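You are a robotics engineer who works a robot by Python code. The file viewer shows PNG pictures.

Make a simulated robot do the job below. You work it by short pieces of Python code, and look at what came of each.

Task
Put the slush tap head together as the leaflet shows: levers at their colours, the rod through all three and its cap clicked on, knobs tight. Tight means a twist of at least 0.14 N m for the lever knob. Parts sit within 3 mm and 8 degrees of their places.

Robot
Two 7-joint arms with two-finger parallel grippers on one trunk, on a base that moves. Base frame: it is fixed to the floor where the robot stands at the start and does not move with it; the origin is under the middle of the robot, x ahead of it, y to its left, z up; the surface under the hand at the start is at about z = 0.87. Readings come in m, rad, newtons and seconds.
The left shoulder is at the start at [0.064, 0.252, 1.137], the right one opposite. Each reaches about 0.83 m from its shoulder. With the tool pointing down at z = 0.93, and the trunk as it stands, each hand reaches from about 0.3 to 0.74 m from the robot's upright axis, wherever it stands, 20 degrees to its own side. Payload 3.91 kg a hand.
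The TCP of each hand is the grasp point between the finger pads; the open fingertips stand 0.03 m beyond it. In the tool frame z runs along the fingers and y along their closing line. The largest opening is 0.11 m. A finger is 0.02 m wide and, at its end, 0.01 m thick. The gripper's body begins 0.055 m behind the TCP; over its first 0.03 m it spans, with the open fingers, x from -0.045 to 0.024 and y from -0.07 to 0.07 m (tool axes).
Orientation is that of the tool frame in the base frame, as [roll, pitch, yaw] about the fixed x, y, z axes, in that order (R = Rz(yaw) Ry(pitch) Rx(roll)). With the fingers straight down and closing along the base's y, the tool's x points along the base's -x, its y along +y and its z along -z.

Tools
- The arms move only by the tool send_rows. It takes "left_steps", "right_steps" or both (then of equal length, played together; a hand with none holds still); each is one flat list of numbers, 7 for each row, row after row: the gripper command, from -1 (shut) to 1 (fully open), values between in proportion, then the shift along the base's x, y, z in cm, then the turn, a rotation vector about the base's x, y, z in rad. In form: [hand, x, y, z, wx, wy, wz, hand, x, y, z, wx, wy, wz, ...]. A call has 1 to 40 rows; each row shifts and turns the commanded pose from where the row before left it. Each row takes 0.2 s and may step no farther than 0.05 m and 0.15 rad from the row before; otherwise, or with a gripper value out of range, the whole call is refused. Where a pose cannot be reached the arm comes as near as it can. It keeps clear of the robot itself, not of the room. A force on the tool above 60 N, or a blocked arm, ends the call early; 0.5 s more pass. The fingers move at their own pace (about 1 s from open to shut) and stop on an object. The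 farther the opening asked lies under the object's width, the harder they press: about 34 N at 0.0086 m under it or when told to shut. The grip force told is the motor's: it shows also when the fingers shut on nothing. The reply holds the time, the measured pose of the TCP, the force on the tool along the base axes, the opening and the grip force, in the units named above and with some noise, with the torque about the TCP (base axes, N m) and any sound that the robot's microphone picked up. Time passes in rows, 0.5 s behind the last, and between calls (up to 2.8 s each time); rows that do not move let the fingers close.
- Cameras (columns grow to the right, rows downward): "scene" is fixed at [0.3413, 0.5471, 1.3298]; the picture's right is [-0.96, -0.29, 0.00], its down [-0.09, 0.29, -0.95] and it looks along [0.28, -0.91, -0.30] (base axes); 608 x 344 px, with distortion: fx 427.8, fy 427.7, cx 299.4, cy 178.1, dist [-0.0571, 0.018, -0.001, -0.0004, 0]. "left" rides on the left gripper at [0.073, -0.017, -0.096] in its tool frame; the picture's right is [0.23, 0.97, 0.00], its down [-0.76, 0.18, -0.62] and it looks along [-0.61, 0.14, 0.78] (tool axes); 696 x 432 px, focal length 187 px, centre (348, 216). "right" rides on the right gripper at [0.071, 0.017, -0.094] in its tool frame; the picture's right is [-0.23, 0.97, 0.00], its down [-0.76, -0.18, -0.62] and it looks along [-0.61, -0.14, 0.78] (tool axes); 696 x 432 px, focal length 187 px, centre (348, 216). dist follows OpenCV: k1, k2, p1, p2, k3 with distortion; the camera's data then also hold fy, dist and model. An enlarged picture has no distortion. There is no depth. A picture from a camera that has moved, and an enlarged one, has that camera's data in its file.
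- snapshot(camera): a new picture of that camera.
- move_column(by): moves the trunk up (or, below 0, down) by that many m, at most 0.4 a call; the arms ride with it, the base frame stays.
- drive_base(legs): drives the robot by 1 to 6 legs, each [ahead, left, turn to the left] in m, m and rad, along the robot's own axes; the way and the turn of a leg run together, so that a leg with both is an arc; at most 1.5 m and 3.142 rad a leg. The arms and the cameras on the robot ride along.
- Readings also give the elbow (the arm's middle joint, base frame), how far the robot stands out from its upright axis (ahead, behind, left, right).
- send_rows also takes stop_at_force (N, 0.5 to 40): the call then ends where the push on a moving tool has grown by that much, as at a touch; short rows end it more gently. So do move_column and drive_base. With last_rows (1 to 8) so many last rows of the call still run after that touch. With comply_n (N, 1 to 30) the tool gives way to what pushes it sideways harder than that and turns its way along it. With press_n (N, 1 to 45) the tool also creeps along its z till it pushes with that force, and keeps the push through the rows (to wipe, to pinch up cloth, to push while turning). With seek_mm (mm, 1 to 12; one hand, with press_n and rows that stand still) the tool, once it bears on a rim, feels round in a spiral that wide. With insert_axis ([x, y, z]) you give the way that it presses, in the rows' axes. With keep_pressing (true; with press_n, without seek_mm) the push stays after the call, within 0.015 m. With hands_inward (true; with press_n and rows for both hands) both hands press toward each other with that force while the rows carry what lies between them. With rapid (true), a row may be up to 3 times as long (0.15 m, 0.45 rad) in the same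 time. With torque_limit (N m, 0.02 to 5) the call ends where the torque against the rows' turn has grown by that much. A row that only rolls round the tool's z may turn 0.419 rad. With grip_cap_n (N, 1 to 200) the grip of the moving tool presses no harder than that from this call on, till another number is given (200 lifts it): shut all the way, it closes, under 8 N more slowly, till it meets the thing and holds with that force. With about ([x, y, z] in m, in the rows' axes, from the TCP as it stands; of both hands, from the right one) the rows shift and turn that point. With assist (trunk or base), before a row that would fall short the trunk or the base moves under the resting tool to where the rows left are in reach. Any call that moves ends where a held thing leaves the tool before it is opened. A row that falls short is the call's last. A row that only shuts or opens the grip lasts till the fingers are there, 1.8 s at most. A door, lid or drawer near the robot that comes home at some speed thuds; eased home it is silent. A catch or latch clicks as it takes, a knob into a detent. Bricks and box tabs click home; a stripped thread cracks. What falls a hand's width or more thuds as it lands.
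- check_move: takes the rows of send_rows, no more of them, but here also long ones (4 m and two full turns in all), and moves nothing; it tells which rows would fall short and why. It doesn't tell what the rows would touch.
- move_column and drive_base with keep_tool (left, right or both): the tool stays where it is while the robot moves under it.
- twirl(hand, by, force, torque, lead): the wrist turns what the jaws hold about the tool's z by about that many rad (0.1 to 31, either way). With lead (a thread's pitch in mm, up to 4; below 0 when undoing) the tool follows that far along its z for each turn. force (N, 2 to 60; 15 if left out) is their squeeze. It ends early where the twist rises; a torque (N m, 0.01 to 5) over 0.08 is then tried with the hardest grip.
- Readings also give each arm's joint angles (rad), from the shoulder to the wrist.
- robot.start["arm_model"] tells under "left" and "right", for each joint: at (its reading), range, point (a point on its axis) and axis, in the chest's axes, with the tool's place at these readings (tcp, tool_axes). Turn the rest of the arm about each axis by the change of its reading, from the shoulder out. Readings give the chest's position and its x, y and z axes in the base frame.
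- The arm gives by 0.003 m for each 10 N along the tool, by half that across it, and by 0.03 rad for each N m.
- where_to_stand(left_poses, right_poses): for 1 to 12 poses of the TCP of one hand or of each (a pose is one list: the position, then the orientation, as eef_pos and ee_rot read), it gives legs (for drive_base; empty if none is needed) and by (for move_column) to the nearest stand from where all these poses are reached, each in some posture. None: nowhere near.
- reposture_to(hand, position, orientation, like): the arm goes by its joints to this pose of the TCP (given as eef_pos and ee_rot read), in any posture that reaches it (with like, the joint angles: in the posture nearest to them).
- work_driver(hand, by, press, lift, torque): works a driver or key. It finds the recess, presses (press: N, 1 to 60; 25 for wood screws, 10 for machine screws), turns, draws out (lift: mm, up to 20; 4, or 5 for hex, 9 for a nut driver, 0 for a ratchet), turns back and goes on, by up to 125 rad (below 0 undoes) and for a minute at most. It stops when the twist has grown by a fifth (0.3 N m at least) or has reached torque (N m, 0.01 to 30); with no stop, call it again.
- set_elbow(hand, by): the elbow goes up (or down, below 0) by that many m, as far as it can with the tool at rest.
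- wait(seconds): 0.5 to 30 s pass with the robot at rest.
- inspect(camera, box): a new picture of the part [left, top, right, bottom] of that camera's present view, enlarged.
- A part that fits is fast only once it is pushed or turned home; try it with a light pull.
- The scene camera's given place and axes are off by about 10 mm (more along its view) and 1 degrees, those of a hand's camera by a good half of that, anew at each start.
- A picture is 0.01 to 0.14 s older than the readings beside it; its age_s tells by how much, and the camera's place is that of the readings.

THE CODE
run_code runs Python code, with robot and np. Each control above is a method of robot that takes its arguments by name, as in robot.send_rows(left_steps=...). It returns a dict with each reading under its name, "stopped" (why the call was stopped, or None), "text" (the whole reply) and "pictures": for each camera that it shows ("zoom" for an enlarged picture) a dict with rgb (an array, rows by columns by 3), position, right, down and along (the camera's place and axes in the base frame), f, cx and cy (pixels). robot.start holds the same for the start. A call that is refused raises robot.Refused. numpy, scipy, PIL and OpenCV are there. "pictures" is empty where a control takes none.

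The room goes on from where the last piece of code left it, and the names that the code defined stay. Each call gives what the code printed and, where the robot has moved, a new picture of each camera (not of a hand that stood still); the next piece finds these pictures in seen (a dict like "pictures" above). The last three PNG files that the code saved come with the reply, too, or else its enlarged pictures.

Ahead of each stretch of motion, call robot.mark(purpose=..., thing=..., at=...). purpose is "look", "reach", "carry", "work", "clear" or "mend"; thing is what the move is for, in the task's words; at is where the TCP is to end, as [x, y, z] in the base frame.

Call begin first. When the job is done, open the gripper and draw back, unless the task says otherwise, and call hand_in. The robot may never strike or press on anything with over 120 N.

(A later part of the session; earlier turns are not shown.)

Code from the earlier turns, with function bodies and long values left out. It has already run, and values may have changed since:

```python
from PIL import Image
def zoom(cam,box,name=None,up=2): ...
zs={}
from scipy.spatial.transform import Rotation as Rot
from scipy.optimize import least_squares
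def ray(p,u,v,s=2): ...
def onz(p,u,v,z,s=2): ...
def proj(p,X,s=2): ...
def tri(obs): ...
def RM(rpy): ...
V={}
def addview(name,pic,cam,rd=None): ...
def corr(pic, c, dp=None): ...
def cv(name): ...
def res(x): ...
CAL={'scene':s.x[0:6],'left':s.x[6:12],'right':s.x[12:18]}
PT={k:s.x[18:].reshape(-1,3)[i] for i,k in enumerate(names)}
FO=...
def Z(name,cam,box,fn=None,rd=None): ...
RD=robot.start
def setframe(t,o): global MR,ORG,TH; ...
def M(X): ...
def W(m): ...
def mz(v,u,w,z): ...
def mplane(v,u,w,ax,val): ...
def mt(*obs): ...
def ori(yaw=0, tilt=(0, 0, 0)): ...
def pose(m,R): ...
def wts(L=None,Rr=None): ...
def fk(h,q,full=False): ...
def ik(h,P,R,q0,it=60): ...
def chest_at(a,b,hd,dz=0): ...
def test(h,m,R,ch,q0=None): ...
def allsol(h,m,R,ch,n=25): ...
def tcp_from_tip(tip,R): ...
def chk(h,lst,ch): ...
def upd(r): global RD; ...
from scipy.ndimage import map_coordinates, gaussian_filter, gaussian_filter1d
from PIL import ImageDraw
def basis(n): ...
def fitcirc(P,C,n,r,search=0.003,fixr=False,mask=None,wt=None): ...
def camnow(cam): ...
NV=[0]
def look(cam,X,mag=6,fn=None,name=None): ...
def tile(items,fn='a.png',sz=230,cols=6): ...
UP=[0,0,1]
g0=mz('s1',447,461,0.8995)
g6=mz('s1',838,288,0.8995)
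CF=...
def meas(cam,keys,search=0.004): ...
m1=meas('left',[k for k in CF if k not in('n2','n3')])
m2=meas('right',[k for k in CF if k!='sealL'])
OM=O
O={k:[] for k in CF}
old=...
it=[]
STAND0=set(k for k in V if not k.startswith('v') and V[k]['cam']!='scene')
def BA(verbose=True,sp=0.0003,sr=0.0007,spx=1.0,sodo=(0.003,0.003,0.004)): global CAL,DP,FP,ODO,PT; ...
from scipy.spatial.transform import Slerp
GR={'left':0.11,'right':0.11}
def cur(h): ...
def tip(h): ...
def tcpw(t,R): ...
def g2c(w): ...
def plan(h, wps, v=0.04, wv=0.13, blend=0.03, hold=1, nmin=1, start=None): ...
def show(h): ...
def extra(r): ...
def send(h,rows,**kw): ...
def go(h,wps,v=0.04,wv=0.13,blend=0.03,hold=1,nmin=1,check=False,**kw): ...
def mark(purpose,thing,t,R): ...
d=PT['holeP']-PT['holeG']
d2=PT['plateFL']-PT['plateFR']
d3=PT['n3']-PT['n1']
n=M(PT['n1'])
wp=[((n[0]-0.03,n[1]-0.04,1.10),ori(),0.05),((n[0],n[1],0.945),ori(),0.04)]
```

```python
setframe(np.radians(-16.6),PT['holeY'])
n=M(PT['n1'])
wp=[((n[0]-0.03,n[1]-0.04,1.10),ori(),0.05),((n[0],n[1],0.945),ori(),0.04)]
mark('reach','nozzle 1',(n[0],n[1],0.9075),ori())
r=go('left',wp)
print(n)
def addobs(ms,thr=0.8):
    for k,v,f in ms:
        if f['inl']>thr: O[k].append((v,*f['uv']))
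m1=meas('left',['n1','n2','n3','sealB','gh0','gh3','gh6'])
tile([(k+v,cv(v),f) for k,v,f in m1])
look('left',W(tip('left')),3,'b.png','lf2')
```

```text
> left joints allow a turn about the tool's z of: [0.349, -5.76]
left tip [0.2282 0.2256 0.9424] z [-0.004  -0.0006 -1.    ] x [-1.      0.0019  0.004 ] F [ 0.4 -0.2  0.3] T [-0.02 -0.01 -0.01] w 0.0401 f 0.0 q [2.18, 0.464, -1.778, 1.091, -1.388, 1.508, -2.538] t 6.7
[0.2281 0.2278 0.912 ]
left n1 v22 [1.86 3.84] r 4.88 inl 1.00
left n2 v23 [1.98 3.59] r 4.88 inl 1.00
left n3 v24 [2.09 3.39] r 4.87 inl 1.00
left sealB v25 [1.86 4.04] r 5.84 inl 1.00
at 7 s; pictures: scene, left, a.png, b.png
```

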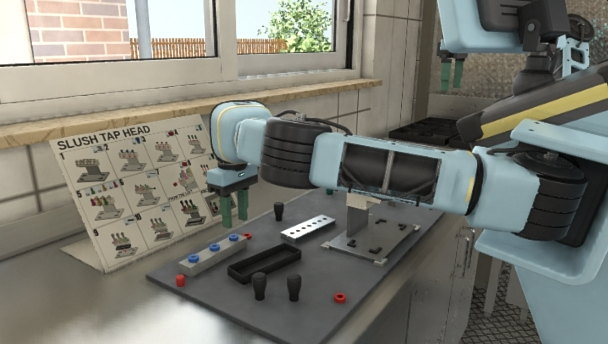

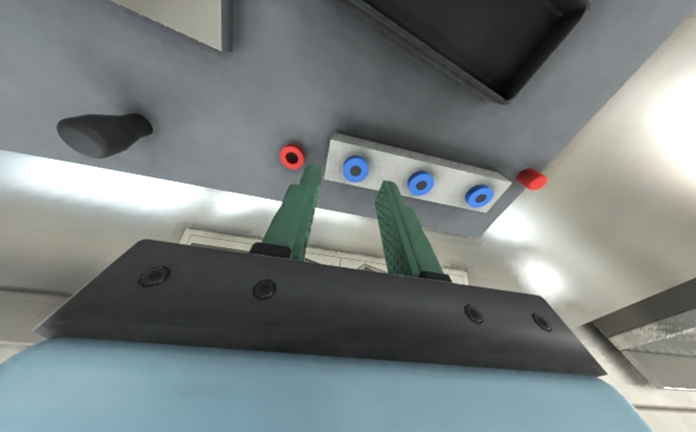

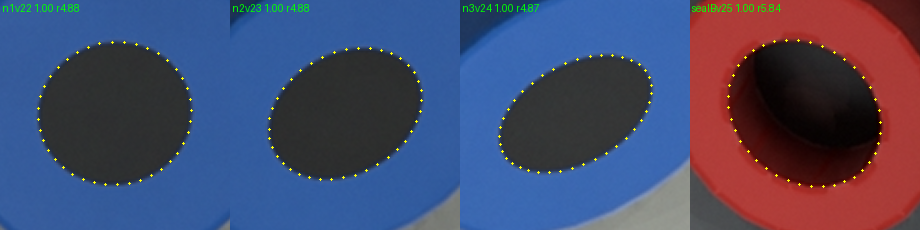

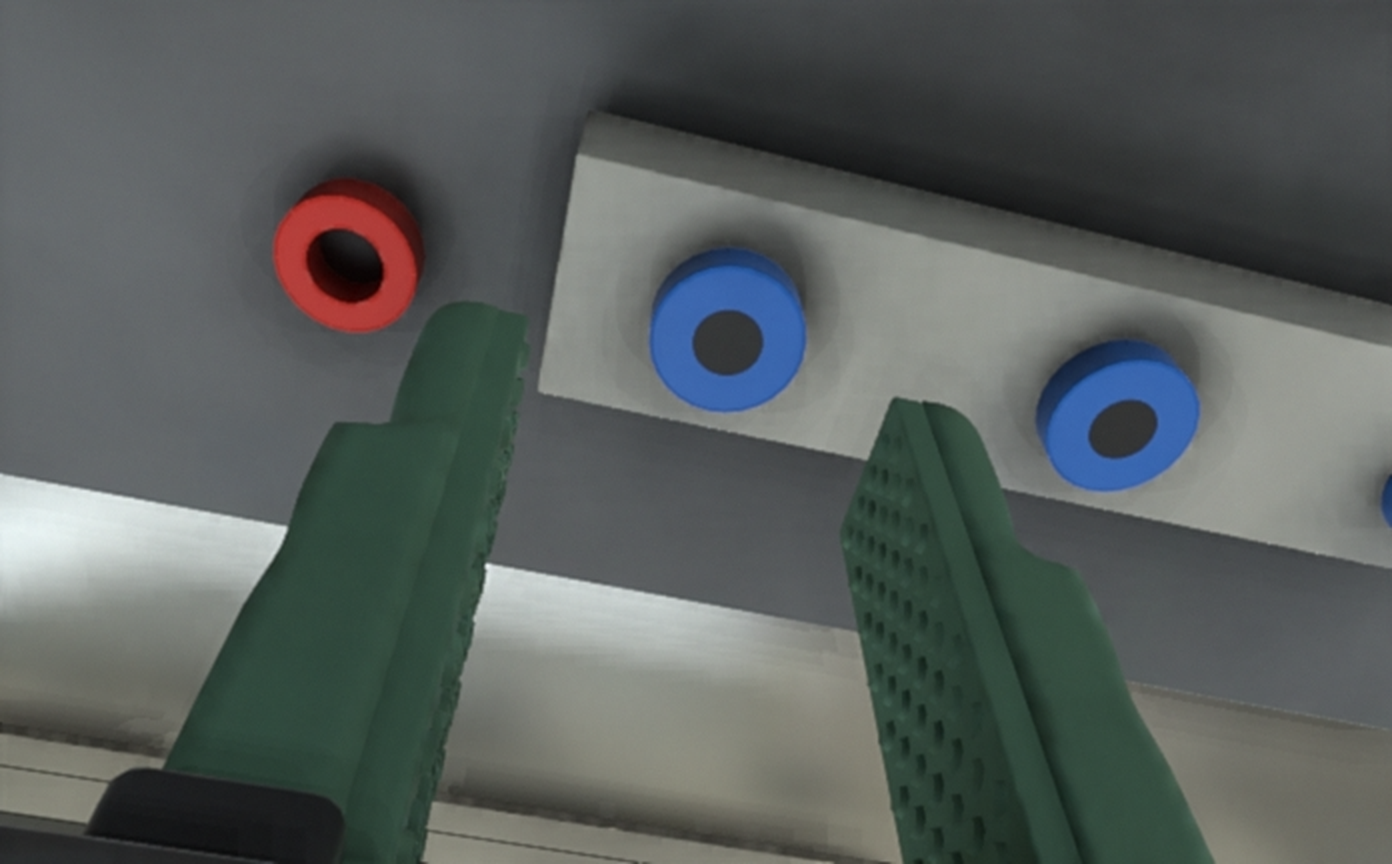

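```python
for i in range(3):
    s_=robot.snapshot(camera='left');print(s_['pictures']['left']['position'],s_['pictures']['left']['along'],s_['pictures']['left']['age_s'],list(s_.keys()))
print(r['pictures']['left']['position'],zs['v22']['position'],seen['left']['position'])
def fkw(h,rd):
    P,R=fk(h,rd[h+'_joint angles']);C=np.array(rd['chest axes']).T;return C@P+np.array(rd['chest position'])
print(fkw('left',RD)-RD['left_eef_pos'],RD['robot x, y, heading'],RD['chest position'],RD['chest axes'],RD['right_eef_pos'])
addobs(m1)
FO+=[('lf2',1,-1,527,316,0.0401),('lf2',1,1,895,397,0.0401),('lf2',-1,1,840,535,0.0401)]
BA()
```

```text
[ 0.6742 -0.2154  1.0689] [ 0.6193 -0.0375 -0.7842] 0.054 ['stopped', 'text', 'taken', 'pictures']
[ 0.6742 -0.2154  1.0689] [ 0.6193 -0.0375 -0.7842] 0.054 ['stopped', 'text', 'taken', 'pictures']
[ 0.6742 -0.2154  1.0689] [ 0.6193 -0.0375 -0.7842] 0.054 ['stopped', 'text', 'taken', 'pictures']
Traceback (most recent call last):
  File "code25", line 4, in <module>
    print(r['pictures']['left']['position'],zs['v22']['position'],seen['left']['position'])
          ~~~~~~~~~~~~~^^^^^^^^
KeyError: 'left'
at 7 s; pictures: none, as the robot has not moved
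```

```python
print(zs['v22']['position'],seen['left']['position'],camnow('left')['position'],cv('v22')['position'])
def fkw(h,rd):
    P,R=fk(h,rd[h+'_joint angles']);C=np.array(rd['chest axes']).T;return C@P+np.array(rd['chest position'])
print(fkw('left',RD)-RD['left_eef_pos'],RD['robot x, y, heading'],RD['chest position'],RD['chest axes'],RD['right_eef_pos'])
addobs(m1)
FO+=[('lf2',1,-1,527,316,0.0401),('lf2',1,1,895,397,0.0401),('lf2',-1,1,840,535,0.0401)]
BA()
```

```text
[ 0.6742 -0.2154  1.0689] [ 0.6742 -0.2154  1.0689] [ 0.6859 -0.2183  1.0557] [ 0.6853 -0.2175  1.0565]
[-0.0003  0.0007  0.0003] [0.0703, -0.2543, -0.291] [0.1154, -0.265, 1.148] [[0.8566, -0.2549, -0.4486], [0.2852, 0.9585, 0.0], [0.43, -0.1279, 0.8937]] [0.3123, -0.6865, 1.2395]
cal mm/mrad
 [[-13.3  14.3 -21.9   3.7 -11.6  -9.6]
 [ -1.7   0.6  16.8  -3.5  -0.8  -3.1]
 [ -2.8  -8.5 -15.2   0.4  -4.2  -1.7]] 
sd
 [[1.9 2.9 1.5 2.3 1.8 1.2]
 [0.3 1.3 1.6 1.3 1.3 1.2]
 [0.3 1.3 1.6 1.5 1.1 1.1]] FP [-0.0005  0.     -0.0002] odo [ 0.0008  0.0017 -0.0019] cost 28.3
[[-0.04  0.01  0.19 -0.37  0.09  0.27]
 [ 0.1   1.15 -0.17  0.78 -0.25 -0.28]
 [-0.05 -0.15  0.01 -0.2   0.05  0.15]
 [-0.04 -0.17 -0.05 -0.14  0.04  0.19]
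 [ 0.04 -0.03  0.03 -0.04 -0.01 -0.24]]
holeP [0.0012 0.0567 1.0197] sd [0.6 0.5 2. ] [('i', 0.5), ('r2', 0.0), ('l2', 0.6), ('v1', 0.2), ('v11', 0.3)]
holeY [0.0011 0.0018 1.02  ] sd [0.6 0.4 2. ] [('r2', 0.3), ('l2', 0.3), ('v2', 0.1), ('v12', 0.1)]
holeG [ 0.0011 -0.0531  1.0202] sd [0.6 0.4 2.1] [('r2', 0.4), ('v3', 0.4), ('v13', 0.4)]
n1 [0.2308 0.2316 0.9105] sd [0.7 0.4 2.1] [('s2', 0.4), ('r3', 0.2), ('l3', 0.2), ('v4', 0.3), ('v14', 0.5), ('v22', 0.2)]
n2 [0.2308 0.2915 0.9103] sd [0.7 0.5 2.1] [('h', 0.1), ('r3', 0.4), ('l3', 0.2), ('v15', 0.2), ('v23', 0.1)]
n3 [0.2308 0.3515 0.91  ] sd [0.7 0.5 2.1] [('h', 0.4), ('l3', 0.4), ('v16', 0.5), ('v24', 0.2)]
sealL [-0.0677  0.2737  0.8878] sd [0.7 0.6 2.2] [('r3', 0.3), ('l3', 0.1), ('v5', 0.1)]
sealB [0.2418 0.1746 0.8885] sd [0.6 0.4 2.1] [('r3', 0.1), ('l3', 0.5), ('v6', 0.5), ('v17', 0.3), ('v25', 0.1)]
sealR [-0.0515 -0.2931  0.8897] sd [0.7 0.5 2.1] [('i', 0.7), ('r1', 0.8), ('v7', 0.4), ('v18', 0.2)]
gh0 [0.1509 0.1161 0.8954] sd [0.6 0.4 2.1] [('s1', 0.3), ('r2', 0.3), ('v8', 0.3), ('v19', 0.8)]
gh3 [0.1416 0.0569 0.8956] sd [0.6 0.4 2.1] [('s1', 0.2), ('r2', 0.2), ('v9', 0.5), ('v20', 0.3)]
gh6 [ 0.1324 -0.0023  0.8958] sd [0.6 0.4 2.1] [('s1', 0.4), ('v10', 0.6), ('v21', 0.2)]
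plateFL [-0.0735  0.1106  0.8893] sd [0.7 0.7 2.1] [('g', 0.8), ('r2', 0.6), ('l2', 1.0)]
plateFR [-0.0723 -0.1067  0.8896] sd [0.7 1.  2.3] [('g', 1.7), ('r2', 2.6), ('l2', 0.7)]
earPhole [-0.0309  0.0758  1.0328] sd [0.7 0.7 2.1] [('i', 0.1), ('l2', 0.1)]
rodtip [ 0.0408 -0.1939  0.9055] sd [0.7 0.8 2.1] [('i', 0.1), ('r1', 0.1)]
studG [ 0.1295 -0.2617  0.9474] sd [1.  1.4 2.3] [('r1', 0.0), ('l1', 0.0)]
pistC [-0.0001 -0.3167  0.9313] sd [0.8 1.1 2.3] [('g', 0.5), ('r1', 0.4)]
cap [0.2094 0.4059 0.8971] sd [0.9 0.7 2.2] [('h', 0.5), ('l3', 1.1)]
[  0.7   0.7  -0.6  -1.8   0.5   0.5   0.4  -0.1   0.2  -1.4  -0.4  -0.9   1.3   2.6   1.2  -0.5   2.    3.5 -10.5   0.3  -8.1  -2.2]
at 7 s; pictures: none, as the robot has not moved
```

```python
def camA(p):
    A=np.stack([p['right'],p['down'],p['along']],1);u,s,vt=np.linalg.svd(A);return u@vt
MNT={}
for h in('left','right'):
    p0=robot.start['pictures'][h];R0=RM(robot.start[h+'_ee_rot']);t0=np.array(robot.start[h+'_eef_pos'])
    MNT[h]=(R0.T@camA(p0),R0.T@(p0['position']-t0));print(h,MNT[h][1]);print(MNT[h][0].T)
R1=RM(RD['left_ee_rot']);print(R1.T@(zs['v22']['position']-RD['left_eef_pos']));print((R1.T@camA(zs['v22'])).T)
def toolof(p,h):
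    R=camA(p)@MNT[h][0].T;return np.array(p['position'])-R@MNT[h][1],R
def addview(name,pic,cam,rd=None):
    d=dict(pic=pic,cam=cam)
    if cam!='scene': d['p'],d['R']=toolof(pic,cam)
    V[name]=d
for k in list(V): addview(k,V[k]['pic'],V[k]['cam'])
print(M(V['v22']['p']),M(RD['left_eef_pos']))
BA(sp=0.0005,sr=0.001)
```

```text
left [ 0.0729 -0.0171 -0.0954]
[[ 0.2266  0.974  -0.0021]
 [-0.7625  0.176  -0.6226]
 [-0.606   0.1427  0.7825]]
right [ 0.0695  0.016  -0.0931]
[[-0.2266  0.974   0.0007]
 [-0.7621 -0.1768 -0.6229]
 [-0.6065 -0.1416  0.7823]]
[ 0.0738 -0.0164 -0.0962]
[[ 0.2279  0.9737 -0.0006]
 [-0.7613  0.1778 -0.6236]
 [-0.6071  0.1426  0.7817]]
[0.2276 0.2263 0.9733] [0.2283 0.2257 0.9724]
cal mm/mrad
 [[-13.8  13.5 -21.5   2.9 -11.1  -9.6]
 [ -1.7   0.7  16.7  -3.   -0.9  -2.8]
 [ -2.8  -8.4 -15.3   1.1  -4.2  -1.4]] 
sd
 [[2.2 3.1 1.7 2.5 2.  1.5]
 [0.3 1.3 1.6 1.8 1.6 1.5]
 [0.3 1.3 1.6 2.  1.5 1.4]] FP [-0.0006  0.     -0.0002] odo [ 0.0005  0.0013 -0.0015] cost 20.3
[[-0.04  0.05  0.31 -0.43  0.11  0.35]
 [ 0.21  1.21 -0.29  0.83 -0.37 -0.43]
 [-0.12 -0.24  0.04 -0.23  0.07  0.26]
 [-0.07 -0.26 -0.08 -0.12  0.09  0.17]
 [ 0.02 -0.09  0.04 -0.1  -0.02 -0.24]]
holeP [0.0012 0.0569 1.0197] sd [0.7 0.6 2.1] [('i', 0.5), ('r2', 0.1), ('l2', 0.6), ('v1', 0.2), ('v11', 0.3)]
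holeY [0.0011 0.0019 1.02  ] sd [0.6 0.6 2.1] [('r2', 0.4), ('l2', 0.3), ('v2', 0.1), ('v12', 0.1)]
holeG [ 0.0011 -0.053   1.0201] sd [0.7 0.6 2.1] [('r2', 0.4), ('v3', 0.3), ('v13', 0.3)]
n1 [0.2307 0.2315 0.9105] sd [0.8 0.6 2.1] [('s2', 0.4), ('r3', 0.2), ('l3', 0.1), ('v4', 0.2), ('v14', 0.3), ('v22', 0.2)]
n2 [0.2307 0.2915 0.9103] sd [0.8 0.7 2.1] [('h', 0.1), ('r3', 0.2), ('l3', 0.2), ('v15', 0.2), ('v23', 0.0)]
n3 [0.2307 0.3515 0.9101] sd [0.9 0.7 2.1] [('h', 0.3), ('l3', 0.4), ('v16', 0.4), ('v24', 0.2)]
sealL [-0.0676  0.2739  0.8878] sd [0.8 0.8 2.2] [('r3', 0.2), ('l3', 0.2), ('v5', 0.1)]
sealB [0.2417 0.1745 0.8885] sd [0.8 0.6 2.1] [('r3', 0.1), ('l3', 0.4), ('v6', 0.5), ('v17', 0.2), ('v25', 0.0)]
sealR [-0.0517 -0.293   0.8895] sd [0.8 0.7 2.2] [('i', 0.6), ('r1', 0.7), ('v7', 0.2), ('v18', 0.1)]
gh0 [0.1508 0.1162 0.8953] sd [0.8 0.6 2.1] [('s1', 0.4), ('r2', 0.3), ('v8', 0.2), ('v19', 0.7)]
gh3 [0.1415 0.057  0.8956] sd [0.7 0.6 2.1] [('s1', 0.2), ('r2', 0.2), ('v9', 0.4), ('v20', 0.3)]
gh6 [ 0.1323 -0.0022  0.8957] sd [0.7 0.6 2.1] [('s1', 0.3), ('v10', 0.5), ('v21', 0.2)]
plateFL [-0.0735  0.1108  0.8894] sd [0.8 0.8 2.1] [('g', 0.7), ('r2', 0.7), ('l2', 1.1)]
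plateFR [-0.0725 -0.1066  0.8896] sd [0.8 1.  2.3] [('g', 1.5), ('r2', 2.5), ('l2', 0.6)]
earPhole [-0.0309  0.076   1.0328] sd [0.7 0.8 2.1] [('i', 0.1), ('l2', 0.2)]
rodtip [ 0.0406 -0.1938  0.9053] sd [0.8 0.9 2.2] [('i', 0.1), ('r1', 0.1)]
studG [ 0.129  -0.2614  0.9477] sd [1.1 1.5 2.4] [('r1', 0.1), ('l1', 0.1)]
pistC [-0.0003 -0.3167  0.931 ] sd [0.9 1.2 2.4] [('g', 0.5), ('r1', 0.4)]
cap [0.2094 0.4059 0.8973] sd [1.  0.9 2.2] [('h', 0.5), ('l3', 1.2)]
[ 0.7  0.9 -0.5 -1.5  0.3  0.4  0.2 -0.1 -0.2 -1.2 -0.8 -0.4  0.8  2.7  0.5 -0.3  6.8  2.9 -3.1 -0.3 -1.3 -1.9]
at 7 s; pictures: none, as the robot has not moved
```

```python
s_=robot.snapshot(camera='right')['pictures']['right']
for p in (robot.start['pictures']['right'],zs['v11'],s_): print(p['position'],p['right'],p['down'],p['along'])
for p in (robot.start['pictures']['left'],zs['v1'],zs['v22']): print(p['position'],p['right'],p['down'],p['along'])
for h,a,b in (('right',robot.start['pictures']['right'],zs['v11']),('left',robot.start['pictures']['left'],zs['v1'])):
    Q=camA(b)@camA(a).T;print(h,Rot.from_matrix(Q).as_rotvec(),b['position']-Q@a['position'])
print(robot.snapshot(camera='right')['text'])
```

```text
[ 0.2845 -0.3314  1.3322] [ 0.227   0.9739 -0.0001] [ 0.762  -0.1775  0.6227] [ 0.6065 -0.1414 -0.7824]
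[ 0.2495 -0.6495  1.3324] [0.4951 0.8689 0.001 ] [ 0.679  -0.3876  0.6235] [ 0.5421 -0.308  -0.7819]
[ 0.2493 -0.6505  1.3328] [0.4955 0.8686 0.0006] [ 0.6786 -0.3877  0.6238] [ 0.5421 -0.3087 -0.7816]
[ 0.2882 -0.0716  1.344 ] [-0.226   0.9741  0.0001] [0.7613 0.1765 0.6238] [ 0.6077  0.1411 -0.7816]
[ 0.3266 -0.4035  1.3449] [ 0.0588  0.9982 -0.001 ] [ 0.78   -0.0453  0.624 ] [ 0.623  -0.0374 -0.7814]
[ 0.6742 -0.2154  1.0689] [0.0616 0.9981 0.001 ] [ 0.7827 -0.0489  0.6204] [ 0.6193 -0.0375 -0.7842]
right [ 0.0007 -0.0013 -0.289 ] [ 0.073  -0.2501  0.0002]
left [-0.0011 -0.0004 -0.2868] [ 0.0707 -0.2548  0.0007]
taken
at 7 s; pictures: none, as the robot has not moved
```

```python
def orth(A): u,s,vt=np.linalg.svd(A);return u@vt
MNT['left']=(orth(np.array([[0.2268,0.9739,0],[-0.7620,0.1774,-0.6228],[-0.6066,0.1413,0.7824]]).T),np.array([0.0733,-0.0168,-0.0958]))
MNT['right']=(orth(np.array([[-0.2268,0.9739,0],[-0.7620,-0.1774,-0.6228],[-0.6066,-0.1413,0.7824]]).T),np.array([0.0706,0.0168,-0.0937]))
for k in list(V): addview(k,V[k]['pic'],V[k]['cam'])
EST={}
def setpose(pic,h,p,R):
    q=dict(pic);A=R@MNT[h][0];q['position']=p+R@MNT[h][1];q['right'],q['down'],q['along']=A.T;return q
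def sync(h):
    pic=robot.snapshot(camera=h)['pictures'][h];p,R=toolof(pic,h)
    p2,R2=np.array(RD[h+'_eef_pos']),RM(RD[h+'_ee_rot'])
    EST[h]=((p+p2)/2,orth(R+R2),RD['time_s'],pic)
def cur(h):
    if h not in EST or EST[h][2]!=RD['time_s']: sync(h)
    return EST[h][0].copy(),EST[h][1].copy()
def camnow(cam):
    if cam=='scene': return corr(robot.start['pictures']['scene'],CAL['scene'])
    p,R=cur(cam);return corr(setpose(EST[cam][3],cam,p,R),CAL[cam])
def Z(name,cam,box,fn=None):
    z=zoom(cam,box,fn)
    if cam!='scene': z=setpose(z,cam,*cur(cam))
    zs[name]=z;addview(name,z,cam);return z
for k in ('v22','v23','v24','v25','lf2'):
    zs[k]=setpose(zs[k],'left',*cur('left'));addview(k,zs[k],'left')
FO=[f for f in FO if not(f[0]=='lf2' and f[2]==-1)]
BA(verbose=False,sp=0.0005,sr=0.0012)
for k in PT:
    if k in O: print(k,M(PT[k]))
def locate(h,X,r,wt,search=0.003,mask=None,mag=6):
    v=look(h,X,mag);f=fitcirc(cv(v),X,UP,r,search,wt=wt,mask=mask);f['v']=v
    print('  found',M(f['C']),'r %.2f inl %.2f'%(f['r']*1000,f['inl']));return f
f=locate('left',PT['n1'],0.0049,(0,0,1));n=M(f['C'])
def grip(h,w,n=1,**kw):
    GR[h]=w;return send(h,[[g2c(w),0,0,0,0,0,0]]*n,**kw)
r=go('left',[((n[0],n[1],n[2]-0.0045),ori(),0.032)],v=0.015)
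f=locate('left',PT['n1'],0.0049,(0,0,1));print(M(f['C'])-tip('left'))
look('left',W(tip('left')),4,'b.png')
```

```text
cal mm/mrad
 [[-13.3  13.7 -21.2   2.6 -11.9 -10. ]
 [ -2.    0.6  17.2  -2.8  -0.2  -3.3]
 [ -3.5  -7.7 -14.1   1.5  -3.3  -2. ]] 
sd
 [[2.2 3.2 1.7 2.6 2.  1.5]
 [0.3 1.3 1.6 2.  1.7 1.6]
 [0.3 1.3 1.6 2.1 1.6 1.4]] FP [-0.0006  0.     -0.0002] odo [ 0.0009  0.0014 -0.0012] cost 16.1
sealL [-0.0673  0.2735  0.887 ]
sealB [0.2422 0.1742 0.8877]
sealR [-0.0509 -0.2938  0.8887]
n1 [0.2312 0.2313 0.9098]
n2 [0.2312 0.2912 0.9095]
n3 [0.2311 0.3513 0.9094]
holeP [0.0017 0.0563 1.0191]
holeY [0.0017 0.0012 1.0193]
holeG [ 0.0017 -0.0536  1.0194]
earPhole [-0.0305  0.0755  1.0322]
plateFL [-0.0731  0.1102  0.8887]
plateFR [-0.0719 -0.1073  0.8889]
pistC [ 0.0005 -0.3174  0.9302]
studG [ 0.1294 -0.2617  0.9474]
cap [0.2097 0.4057 0.8965]
rodtip [ 0.0413 -0.1944  0.9045]
gh0 [0.1513 0.1158 0.8945]
gh3 [0.1421 0.0566 0.8948]
gh6 [ 0.133  -0.0027  0.8949]
  found [0.2312 0.2314 0.9098] r 4.93 inl 1.00
  > left joints allow a turn about the tool's z of: [0.349, -5.76]
left tip [0.2318 0.2323 0.9059] z [ 0.0038  0.0036 -1.    ] x [-1.      0.0012 -0.0038] F [ 0.5  0.1 -0.3] T [0.   0.02 0.02] w 0.0322 f 0.1 q [2.122, 0.466, -1.789, 1.077, -1.422, 1.449, -2.548] t 8.5
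  found [0.2312 0.2324 0.9098] r 4.94 inl 1.00
[-0.0006  0.0001  0.0038]
at 9 s; pictures: scene, left, b.png
```

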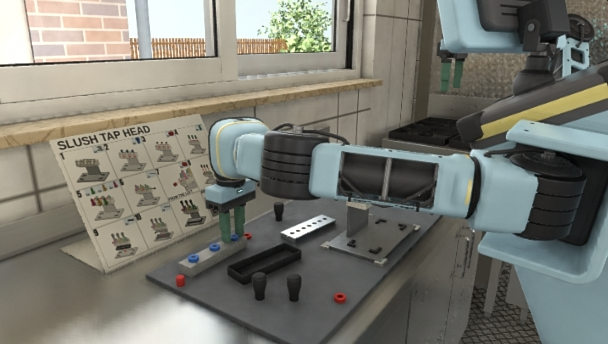

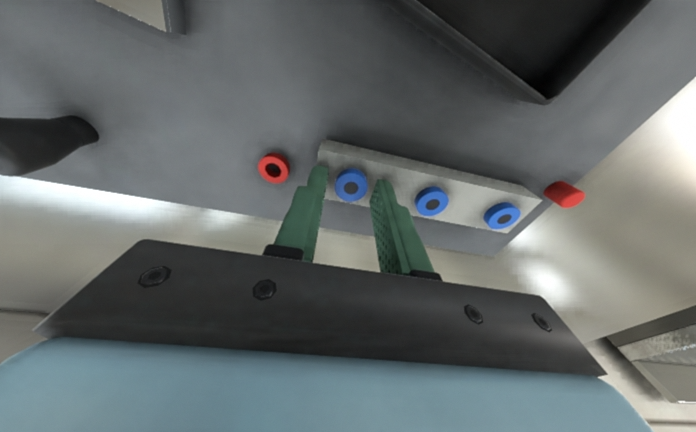

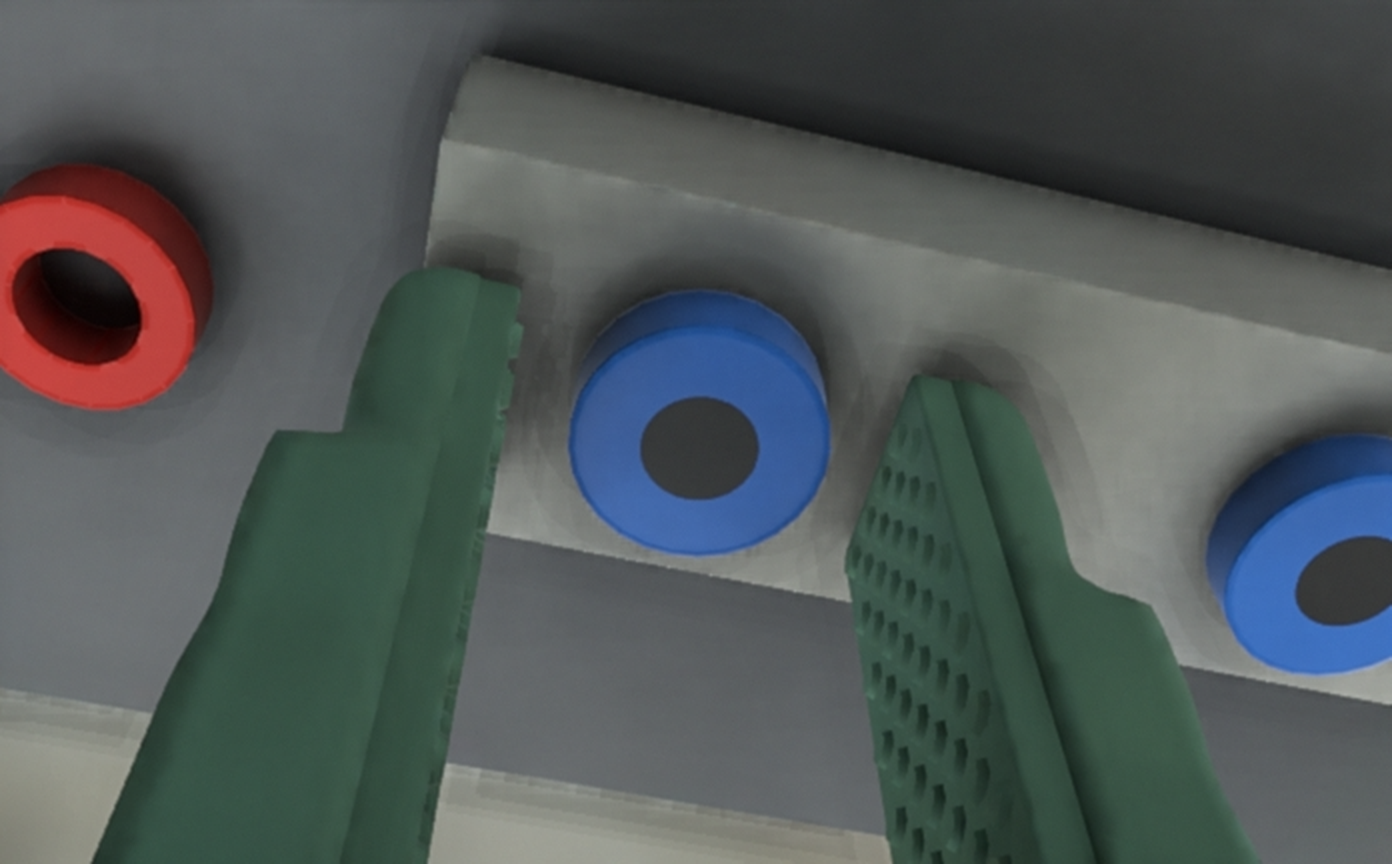

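```python
O['n1'].append((f['v'],*f['uv']))
r=grip('left',0.0,1,grip_cap_n=14)
f=locate('left',PT['n1'],0.0049,(0,0,1));print(M(f['C'])-tip('left'))
```

```text
> left_mean force: [0.11, 0.14, -0.31]
  > right_mean force: [-0.06, 0.23, -0.11]
  > left joints allow a turn about the tool's z of: [0.349, -5.76]
left tip [0.2318 0.2323 0.906 ] z [ 0.0038  0.0036 -1.    ] x [-1.      0.0012 -0.0038] F [ 0.4  0.1 -0.3] T [ 0.02  0.01 -0.02] w 0.0209 f 11.5 q [2.122, 0.466, -1.789, 1.077, -1.422, 1.449, -2.548] t 9.5
  found [0.2313 0.2324 0.9098] r 4.95 inl 1.00
[-0.0005  0.0001  0.0037]
at 10 s; pictures: scene, left, 093_zoom.png
```

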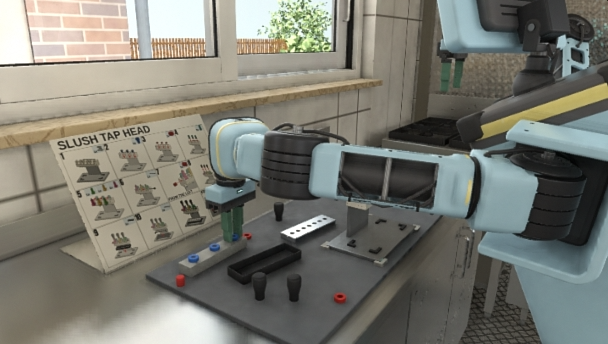

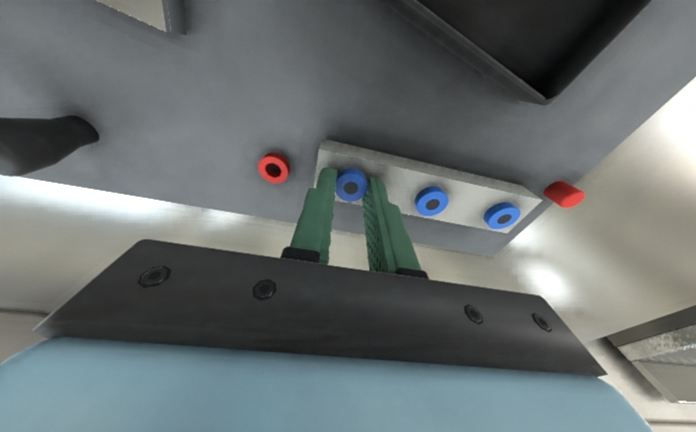

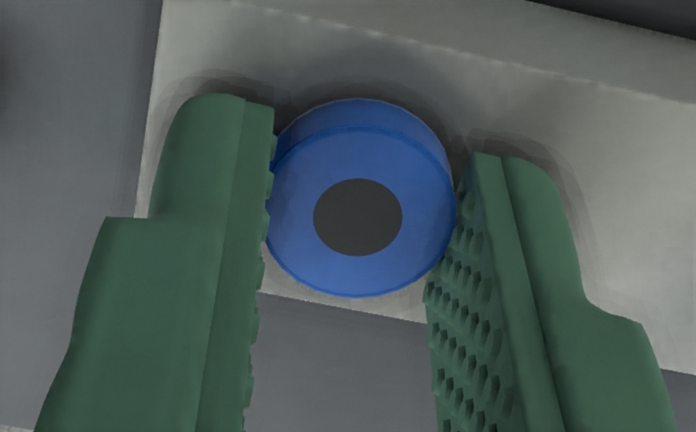

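```python
def intool(h,X):
    p,R=cur(h);return R.T@(X-p)
def fromtool(h,x):
    p,R=cur(h);return p+R@np.array(x)
HELD=intool('left',f['C']);print(HELD)
t0=tip('left');b=M(PT['holeG'])
mark('carry','nozzle 1 to the bore at green',(b[0],b[1],b[2]+0.002),ori())
r=go('left',[((t0[0],t0[1],t0[2]+0.05),None,None),((0.12,0.10,1.075),None,None),((b[0]+0.02,b[1]+0.02,1.08),ori(),None),((b[0],b[1],b[2]+0.036),ori(),None)],blend=0.02)
fh=locate('left',fromtool('left',HELD),0.00494,(0,0,1));print(intool('left',fh['C']))
m1=meas('left',['holeP','holeY','holeG'])
tile([(k+v,cv(v),f) for k,v,f in m1])
look('left',W(tip('left')),4,'b.png')
```

```text
[0.0005 0.0001 0.0263]
  > left joints allow a turn about the tool's z of: [1.396, -4.887]
left tip [ 0.0017 -0.0534  1.0552] z [-0.0014 -0.0002 -1.    ] x [-1.      0.0002  0.0014] F [-0.5  0.7 -0.6] T [ 0.01 -0.01  0.03] w 0.0209 f 11.5 q [2.464, 0.082, -1.637, 1.618, -1.141, 1.525, -1.632] t 13.0
  found [ 0.0012 -0.0533  1.0589] r 4.94 inl 1.00
[0.0005 0.0001 0.0263]
left holeP v32 [0.85 0.34] r 11.52 inl 1.00
left holeY v33 [0.92 0.58] r 11.54 inl 1.00
left holeG v34 [1.04 0.75] r 11.62 inl 0.68
at 13 s; pictures: scene, left, a.png, b.png
```

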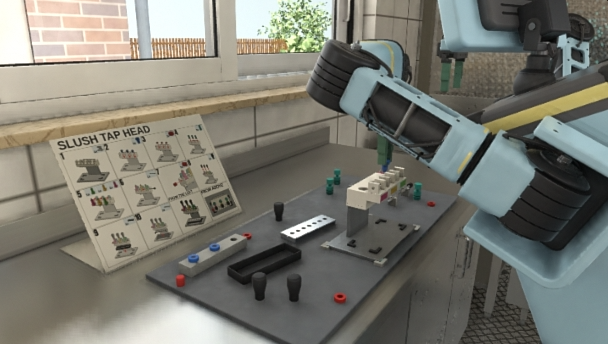

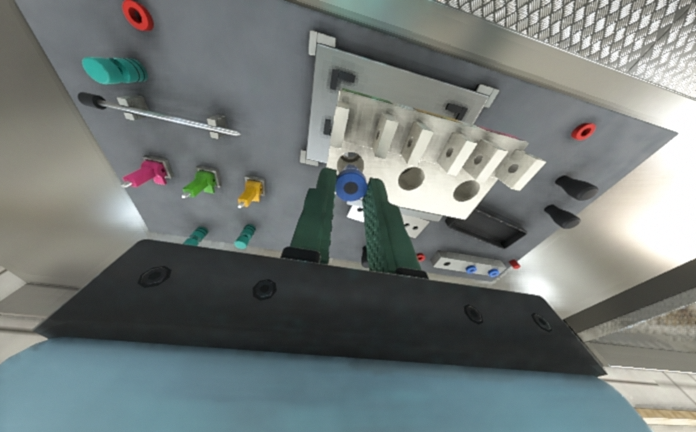

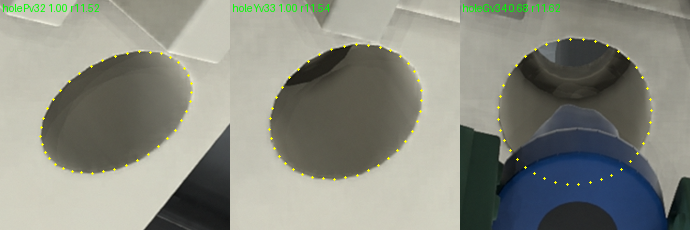

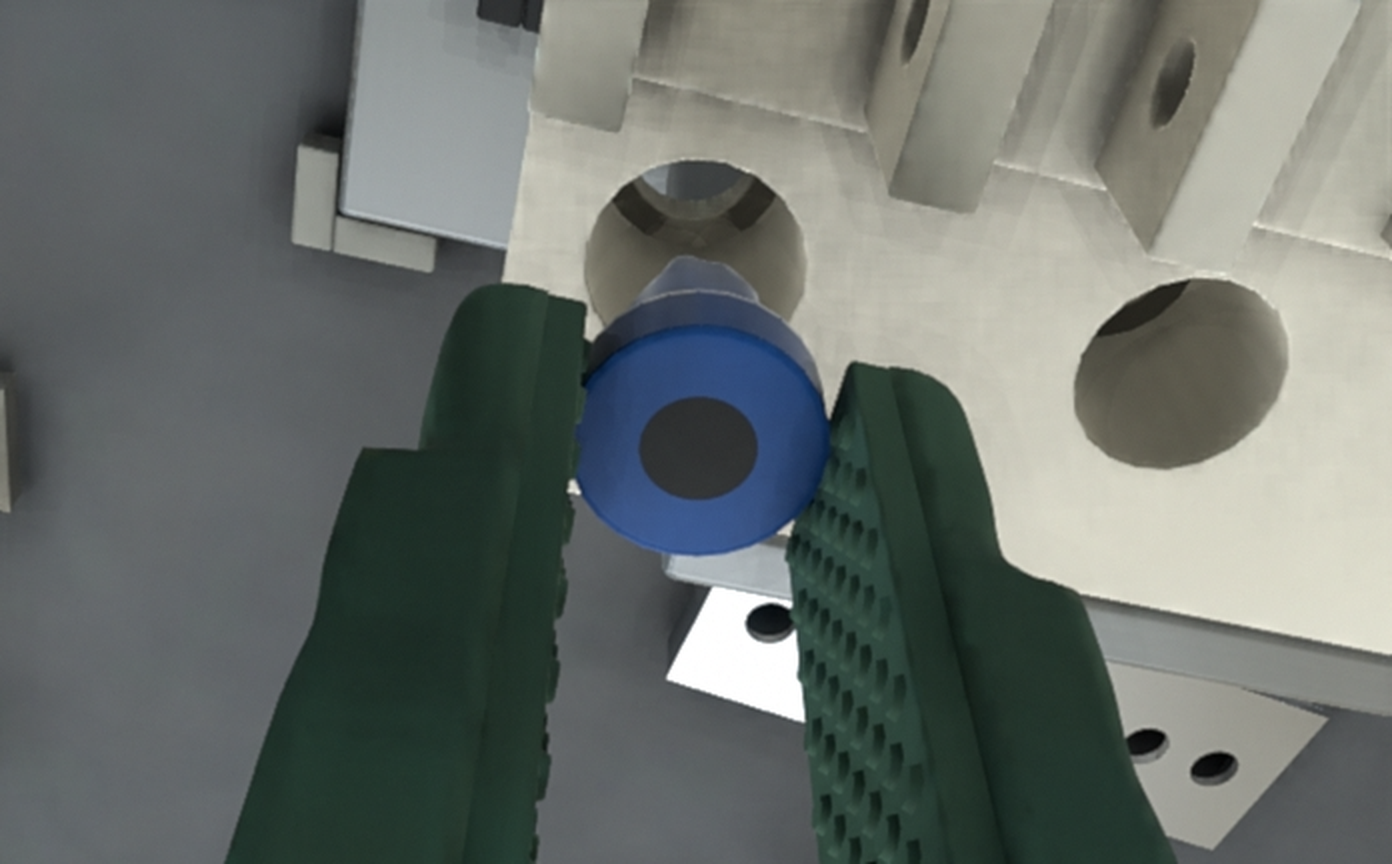

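```python
addobs(m1,0.6);m2=meas('left',['sealL','sealR','n2','n3','sealB'],0.002);addobs(m2)
BA(verbose=False,sp=0.0005,sr=0.0012)
for k in ('holeP','holeY','holeG','n2','n3','sealB','sealL','sealR'): print(k,M(PT[k]))
fh=locate('left',fromtool('left',HELD),0.00494,(0,0,1));HELD=intool('left',fh['C'])
fb=locate('left',PT['holeG'],0.01153,(1,1,1))
d=M(fb['C'])-M(fromtool('left',HELD+[0,0,0.008]));print('needed shift',d)
t0=tip('left');tg=np.array([t0[0]+d[0],t0[1]+d[1],M(fb['C'])[2]+0.001])
r=go('left',[(tg+[0,0,0.012],None,None),(tg,None,None)],v=0.012,blend=0.004,stop_at_force=4)
fh=locate('left',fromtool('left',HELD),0.00494,(0,0,1));print(intool('left',fh['C']))
m1=meas('left',['holeP','holeY'])
look('left',W(tip('left')),5,'b.png')
```

```text
left sealL v36 [ 1.09 -0.24] r 5.84 inl 1.00
left sealR v37 [1.16 1.02] r 5.88 inl 1.00
left n2 v38 [ 0.21 -0.56] r 4.78 inl 1.00
left n3 v39 [ 0.24 -0.76] r 4.78 inl 1.00
left sealB v40 [ 0.14 -0.09] r 5.62 inl 0.88
cal mm/mrad
 [[-12.6  12.3 -21.4   1.1 -12.9  -9.3]
 [ -2.2   0.5  17.1  -3.6   1.2  -2.8]
 [ -3.6  -7.7 -14.    1.4  -2.5  -1.9]] 
sd
 [[2.1 3.  1.7 2.4 1.9 1.3]
 [0.3 1.3 1.6 1.6 1.4 1.5]
 [0.3 1.3 1.6 1.9 1.5 1.4]] FP [-0.0006  0.     -0.0002] odo [ 0.0008  0.0013 -0.0012] cost 19.9
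holeP [0.0018 0.0567 1.019 ]
holeY [0.0018 0.0017 1.0192]
holeG [ 0.0019 -0.0532  1.0193]
n2 [0.2312 0.2918 0.9098]
n3 [0.2311 0.3518 0.9097]
sealB [0.2423 0.1748 0.8878]
sealL [-0.0673  0.2739  0.8872]
sealR [-0.0505 -0.2934  0.8879]
  found [ 0.0012 -0.0534  1.0589] r 4.94 inl 1.00
  found [ 0.0028 -0.0529  1.0193] r 11.62 inl 0.68
needed shift [ 0.0016  0.0005 -0.0316]
  > left joints allow a turn about the tool's z of: [1.396, -5.061]
left tip [ 0.0029 -0.0538  1.0214] z [ 0.0003  0.0006 -1.    ] x [-1.      0.0018 -0.0003] F [0.2 1.2 3.2] T [ 0.01 -0.06 -0.03] w 0.0209 f 12.0 q [2.414, 0.082, -1.674, 1.651, -1.197, 1.477, -1.613] t 14.9
  found [ 0.0024 -0.0538  1.0252] r 4.95 inl 1.00
[0.0005 0.     0.0263]
left holeP v44 [-0.13 -0.86] r 11.52 inl 0.99
left holeY v45 [-0.21 -0.58] r 11.53 inl 0.87
at 15 s; pictures: scene, left, b.png
```

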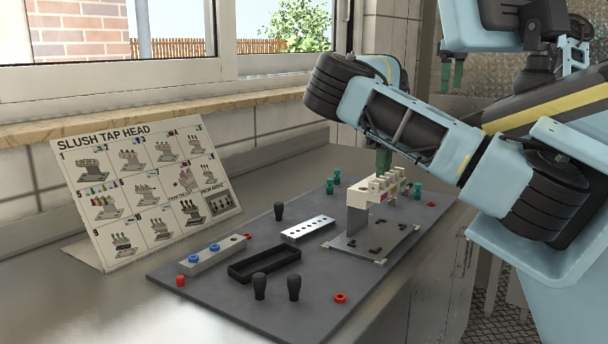

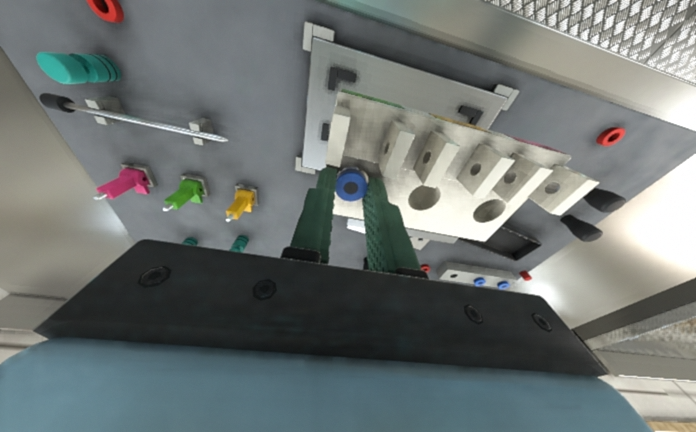

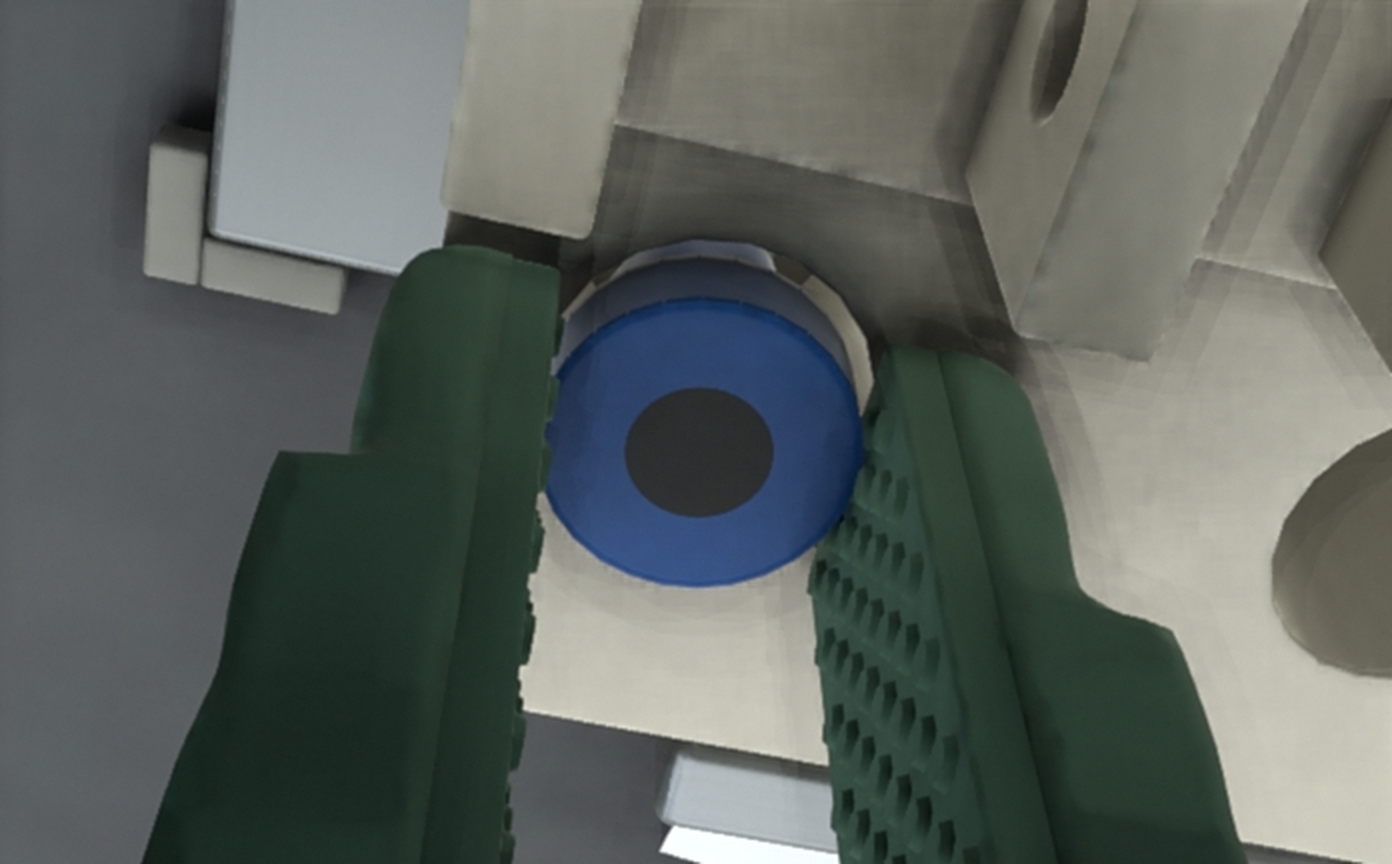

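```python
v=look('left',W(tip('left')),6,None);P=cv(v)
fa=-MR[:,0]
rim=fitcirc(P,PT['holeG'],UP,0.01153,0.0015,fixr=True,mask=lambda D:(D@fa)>0.0,wt=None)
top=fitcirc(P,fh['C'],UP,0.0108,0.0005,mask=lambda D:(D@fa)<-0.4)
print('rim',M(rim['C']),rim['inl'],'top',M(top['C']),top['r'],top['inl'])
im=Image.fromarray(P['rgb']).resize((1392,864),Image.LANCZOS);d=ImageDraw.Draw(im)
def circ(d,P,C,r,col,n=UP,N=60,s=2):
    n,e1,e2=basis(n);a=np.linspace(0,2*np.pi,N,endpoint=False)[:,None]
    for u,w in proj(P,C+r*(np.cos(a)*e1+np.sin(a)*e2),s): d.ellipse([u-1.5,w-1.5,u+1.5,w+1.5],fill=col)
circ(d,P,rim['C'],0.01153,'yellow');circ(d,P,fh['C'],top['r'],'lime');circ(d,P,fh['C']-[0,0,0.008],top['r'],'red')
im.save('a.png')
```

```text
rim [ 0.0015 -0.0534  1.0193] 0.3416666666666667 top [ 0.0022 -0.0538  1.0252] 0.010907813602722069 0.3333333333333333
at 15 s; pictures: a.png
```

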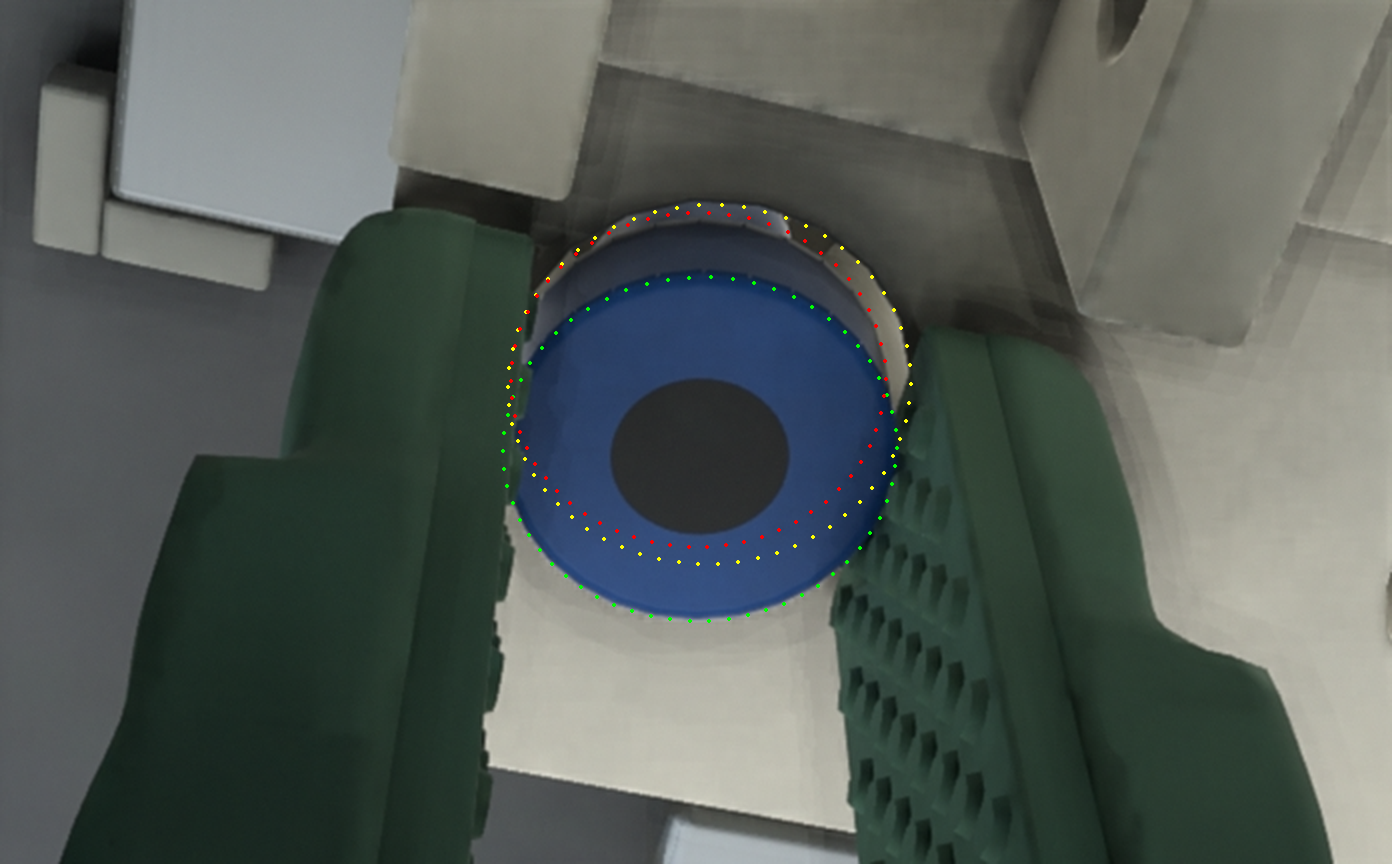

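```python
def nudge(h,d,n=1,hold=2,**kw):
    dw=MR@np.array(d,float)*100/n
    return send(h,[[g2c(GR[h]),*dw,0,0,0]]*n+[[g2c(GR[h]),0,0,0,0,0,0]]*hold,**kw)
r=nudge('left',(-0.0010,0.0006,0))
def rimcheck(h,key,held,rr,wt,fn='a.png'):
    v=look(h,W(tip(h)),6,None);P=cv(v)
    fh=fitcirc(P,fromtool(h,held),UP,rr,0.001,wt=wt)
    rim=fitcirc(P,PT[key],UP,0.01153,0.0015,fixr=True,mask=lambda D:(D@fa)>0.0,wt=None)
    print('rim',M(rim['C']),round(rim['inl'],2),'held',M(fh['C']),round(fh['inl'],2),'off',np.round((M(fh['C'])-M(rim['C']))*1000,2))
    im=Image.fromarray(P['rgb']).resize((1392,864),Image.LANCZOS);d=ImageDraw.Draw(im)
    circ(d,P,rim['C'],0.01153,'yellow');circ(d,P,fh['C'],0.0108,'lime');im.crop((350,100,1050,700)).save(fn)
rimcheck('left','holeG',HELD,0.00494,(0,0,1))
```

```text
> left_mean force: [0.94, -1.88, 3.13]
  > right_mean force: [-0.02, 0.05, -0.18]
  > left joints allow a turn about the tool's z of: [1.396, -5.061]
left tip [ 0.0028 -0.0537  1.0215] z [ 0.0006  0.0001 -1.    ] x [-1.      0.0021 -0.0006] F [ 0.8 -2.   1.8] T [-0.01 -0.04 -0.05] w 0.021 f 11.3 q [2.414, 0.084, -1.674, 1.653, -1.199, 1.475, -1.611] t 15.6
rim [ 0.0016 -0.0533  1.0193] 0.29 held [ 0.0023 -0.0537  1.0252] 1.0 off [ 0.68 -0.37  5.91]
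at 16 s; pictures: scene, a.png
```

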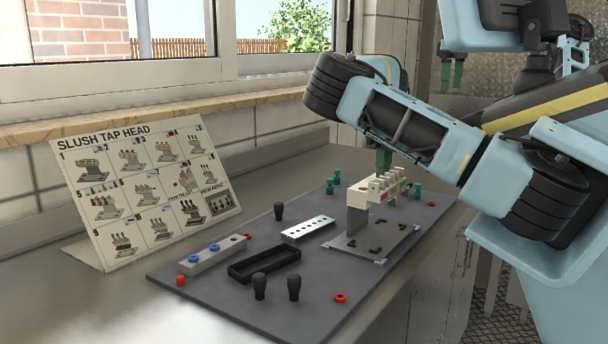

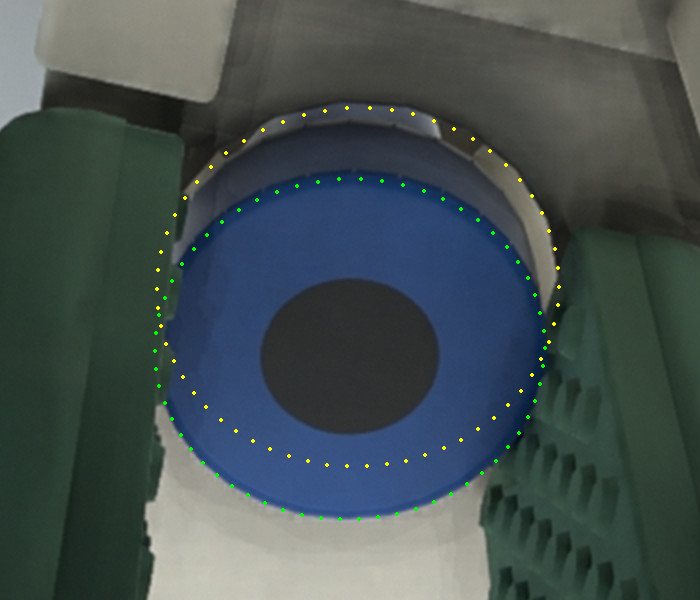

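```python
r=nudge('left',(0.0002,-0.0002,0.0013))
rimcheck('left','holeG',HELD,0.00494,(0,0,1))
look('scene',PT['holeG'],6,'b.png')
```

```text
> left_mean force: [0.52, 0.04, 0.82]
  > right_mean force: [0.36, -0.02, 0.47]
  > left joints allow a turn about the tool's z of: [1.396, -5.061]
left tip [ 0.0026 -0.0536  1.0215] z [-0.0011  0.0007 -1.    ] x [-1.      0.0007  0.0011] F [ 0.1 -1.2  0.9] T [0.02 0.01 0.04] w 0.0213 f 11.7 q [2.414, 0.082, -1.674, 1.651, -1.197, 1.477, -1.611] t 16.3
rim [ 0.0015 -0.0534  1.0193] 0.31 held [ 0.0022 -0.0536  1.0252] 1.0 off [ 0.68 -0.23  5.92]
at 16 s; pictures: scene, a.png, b.png
```

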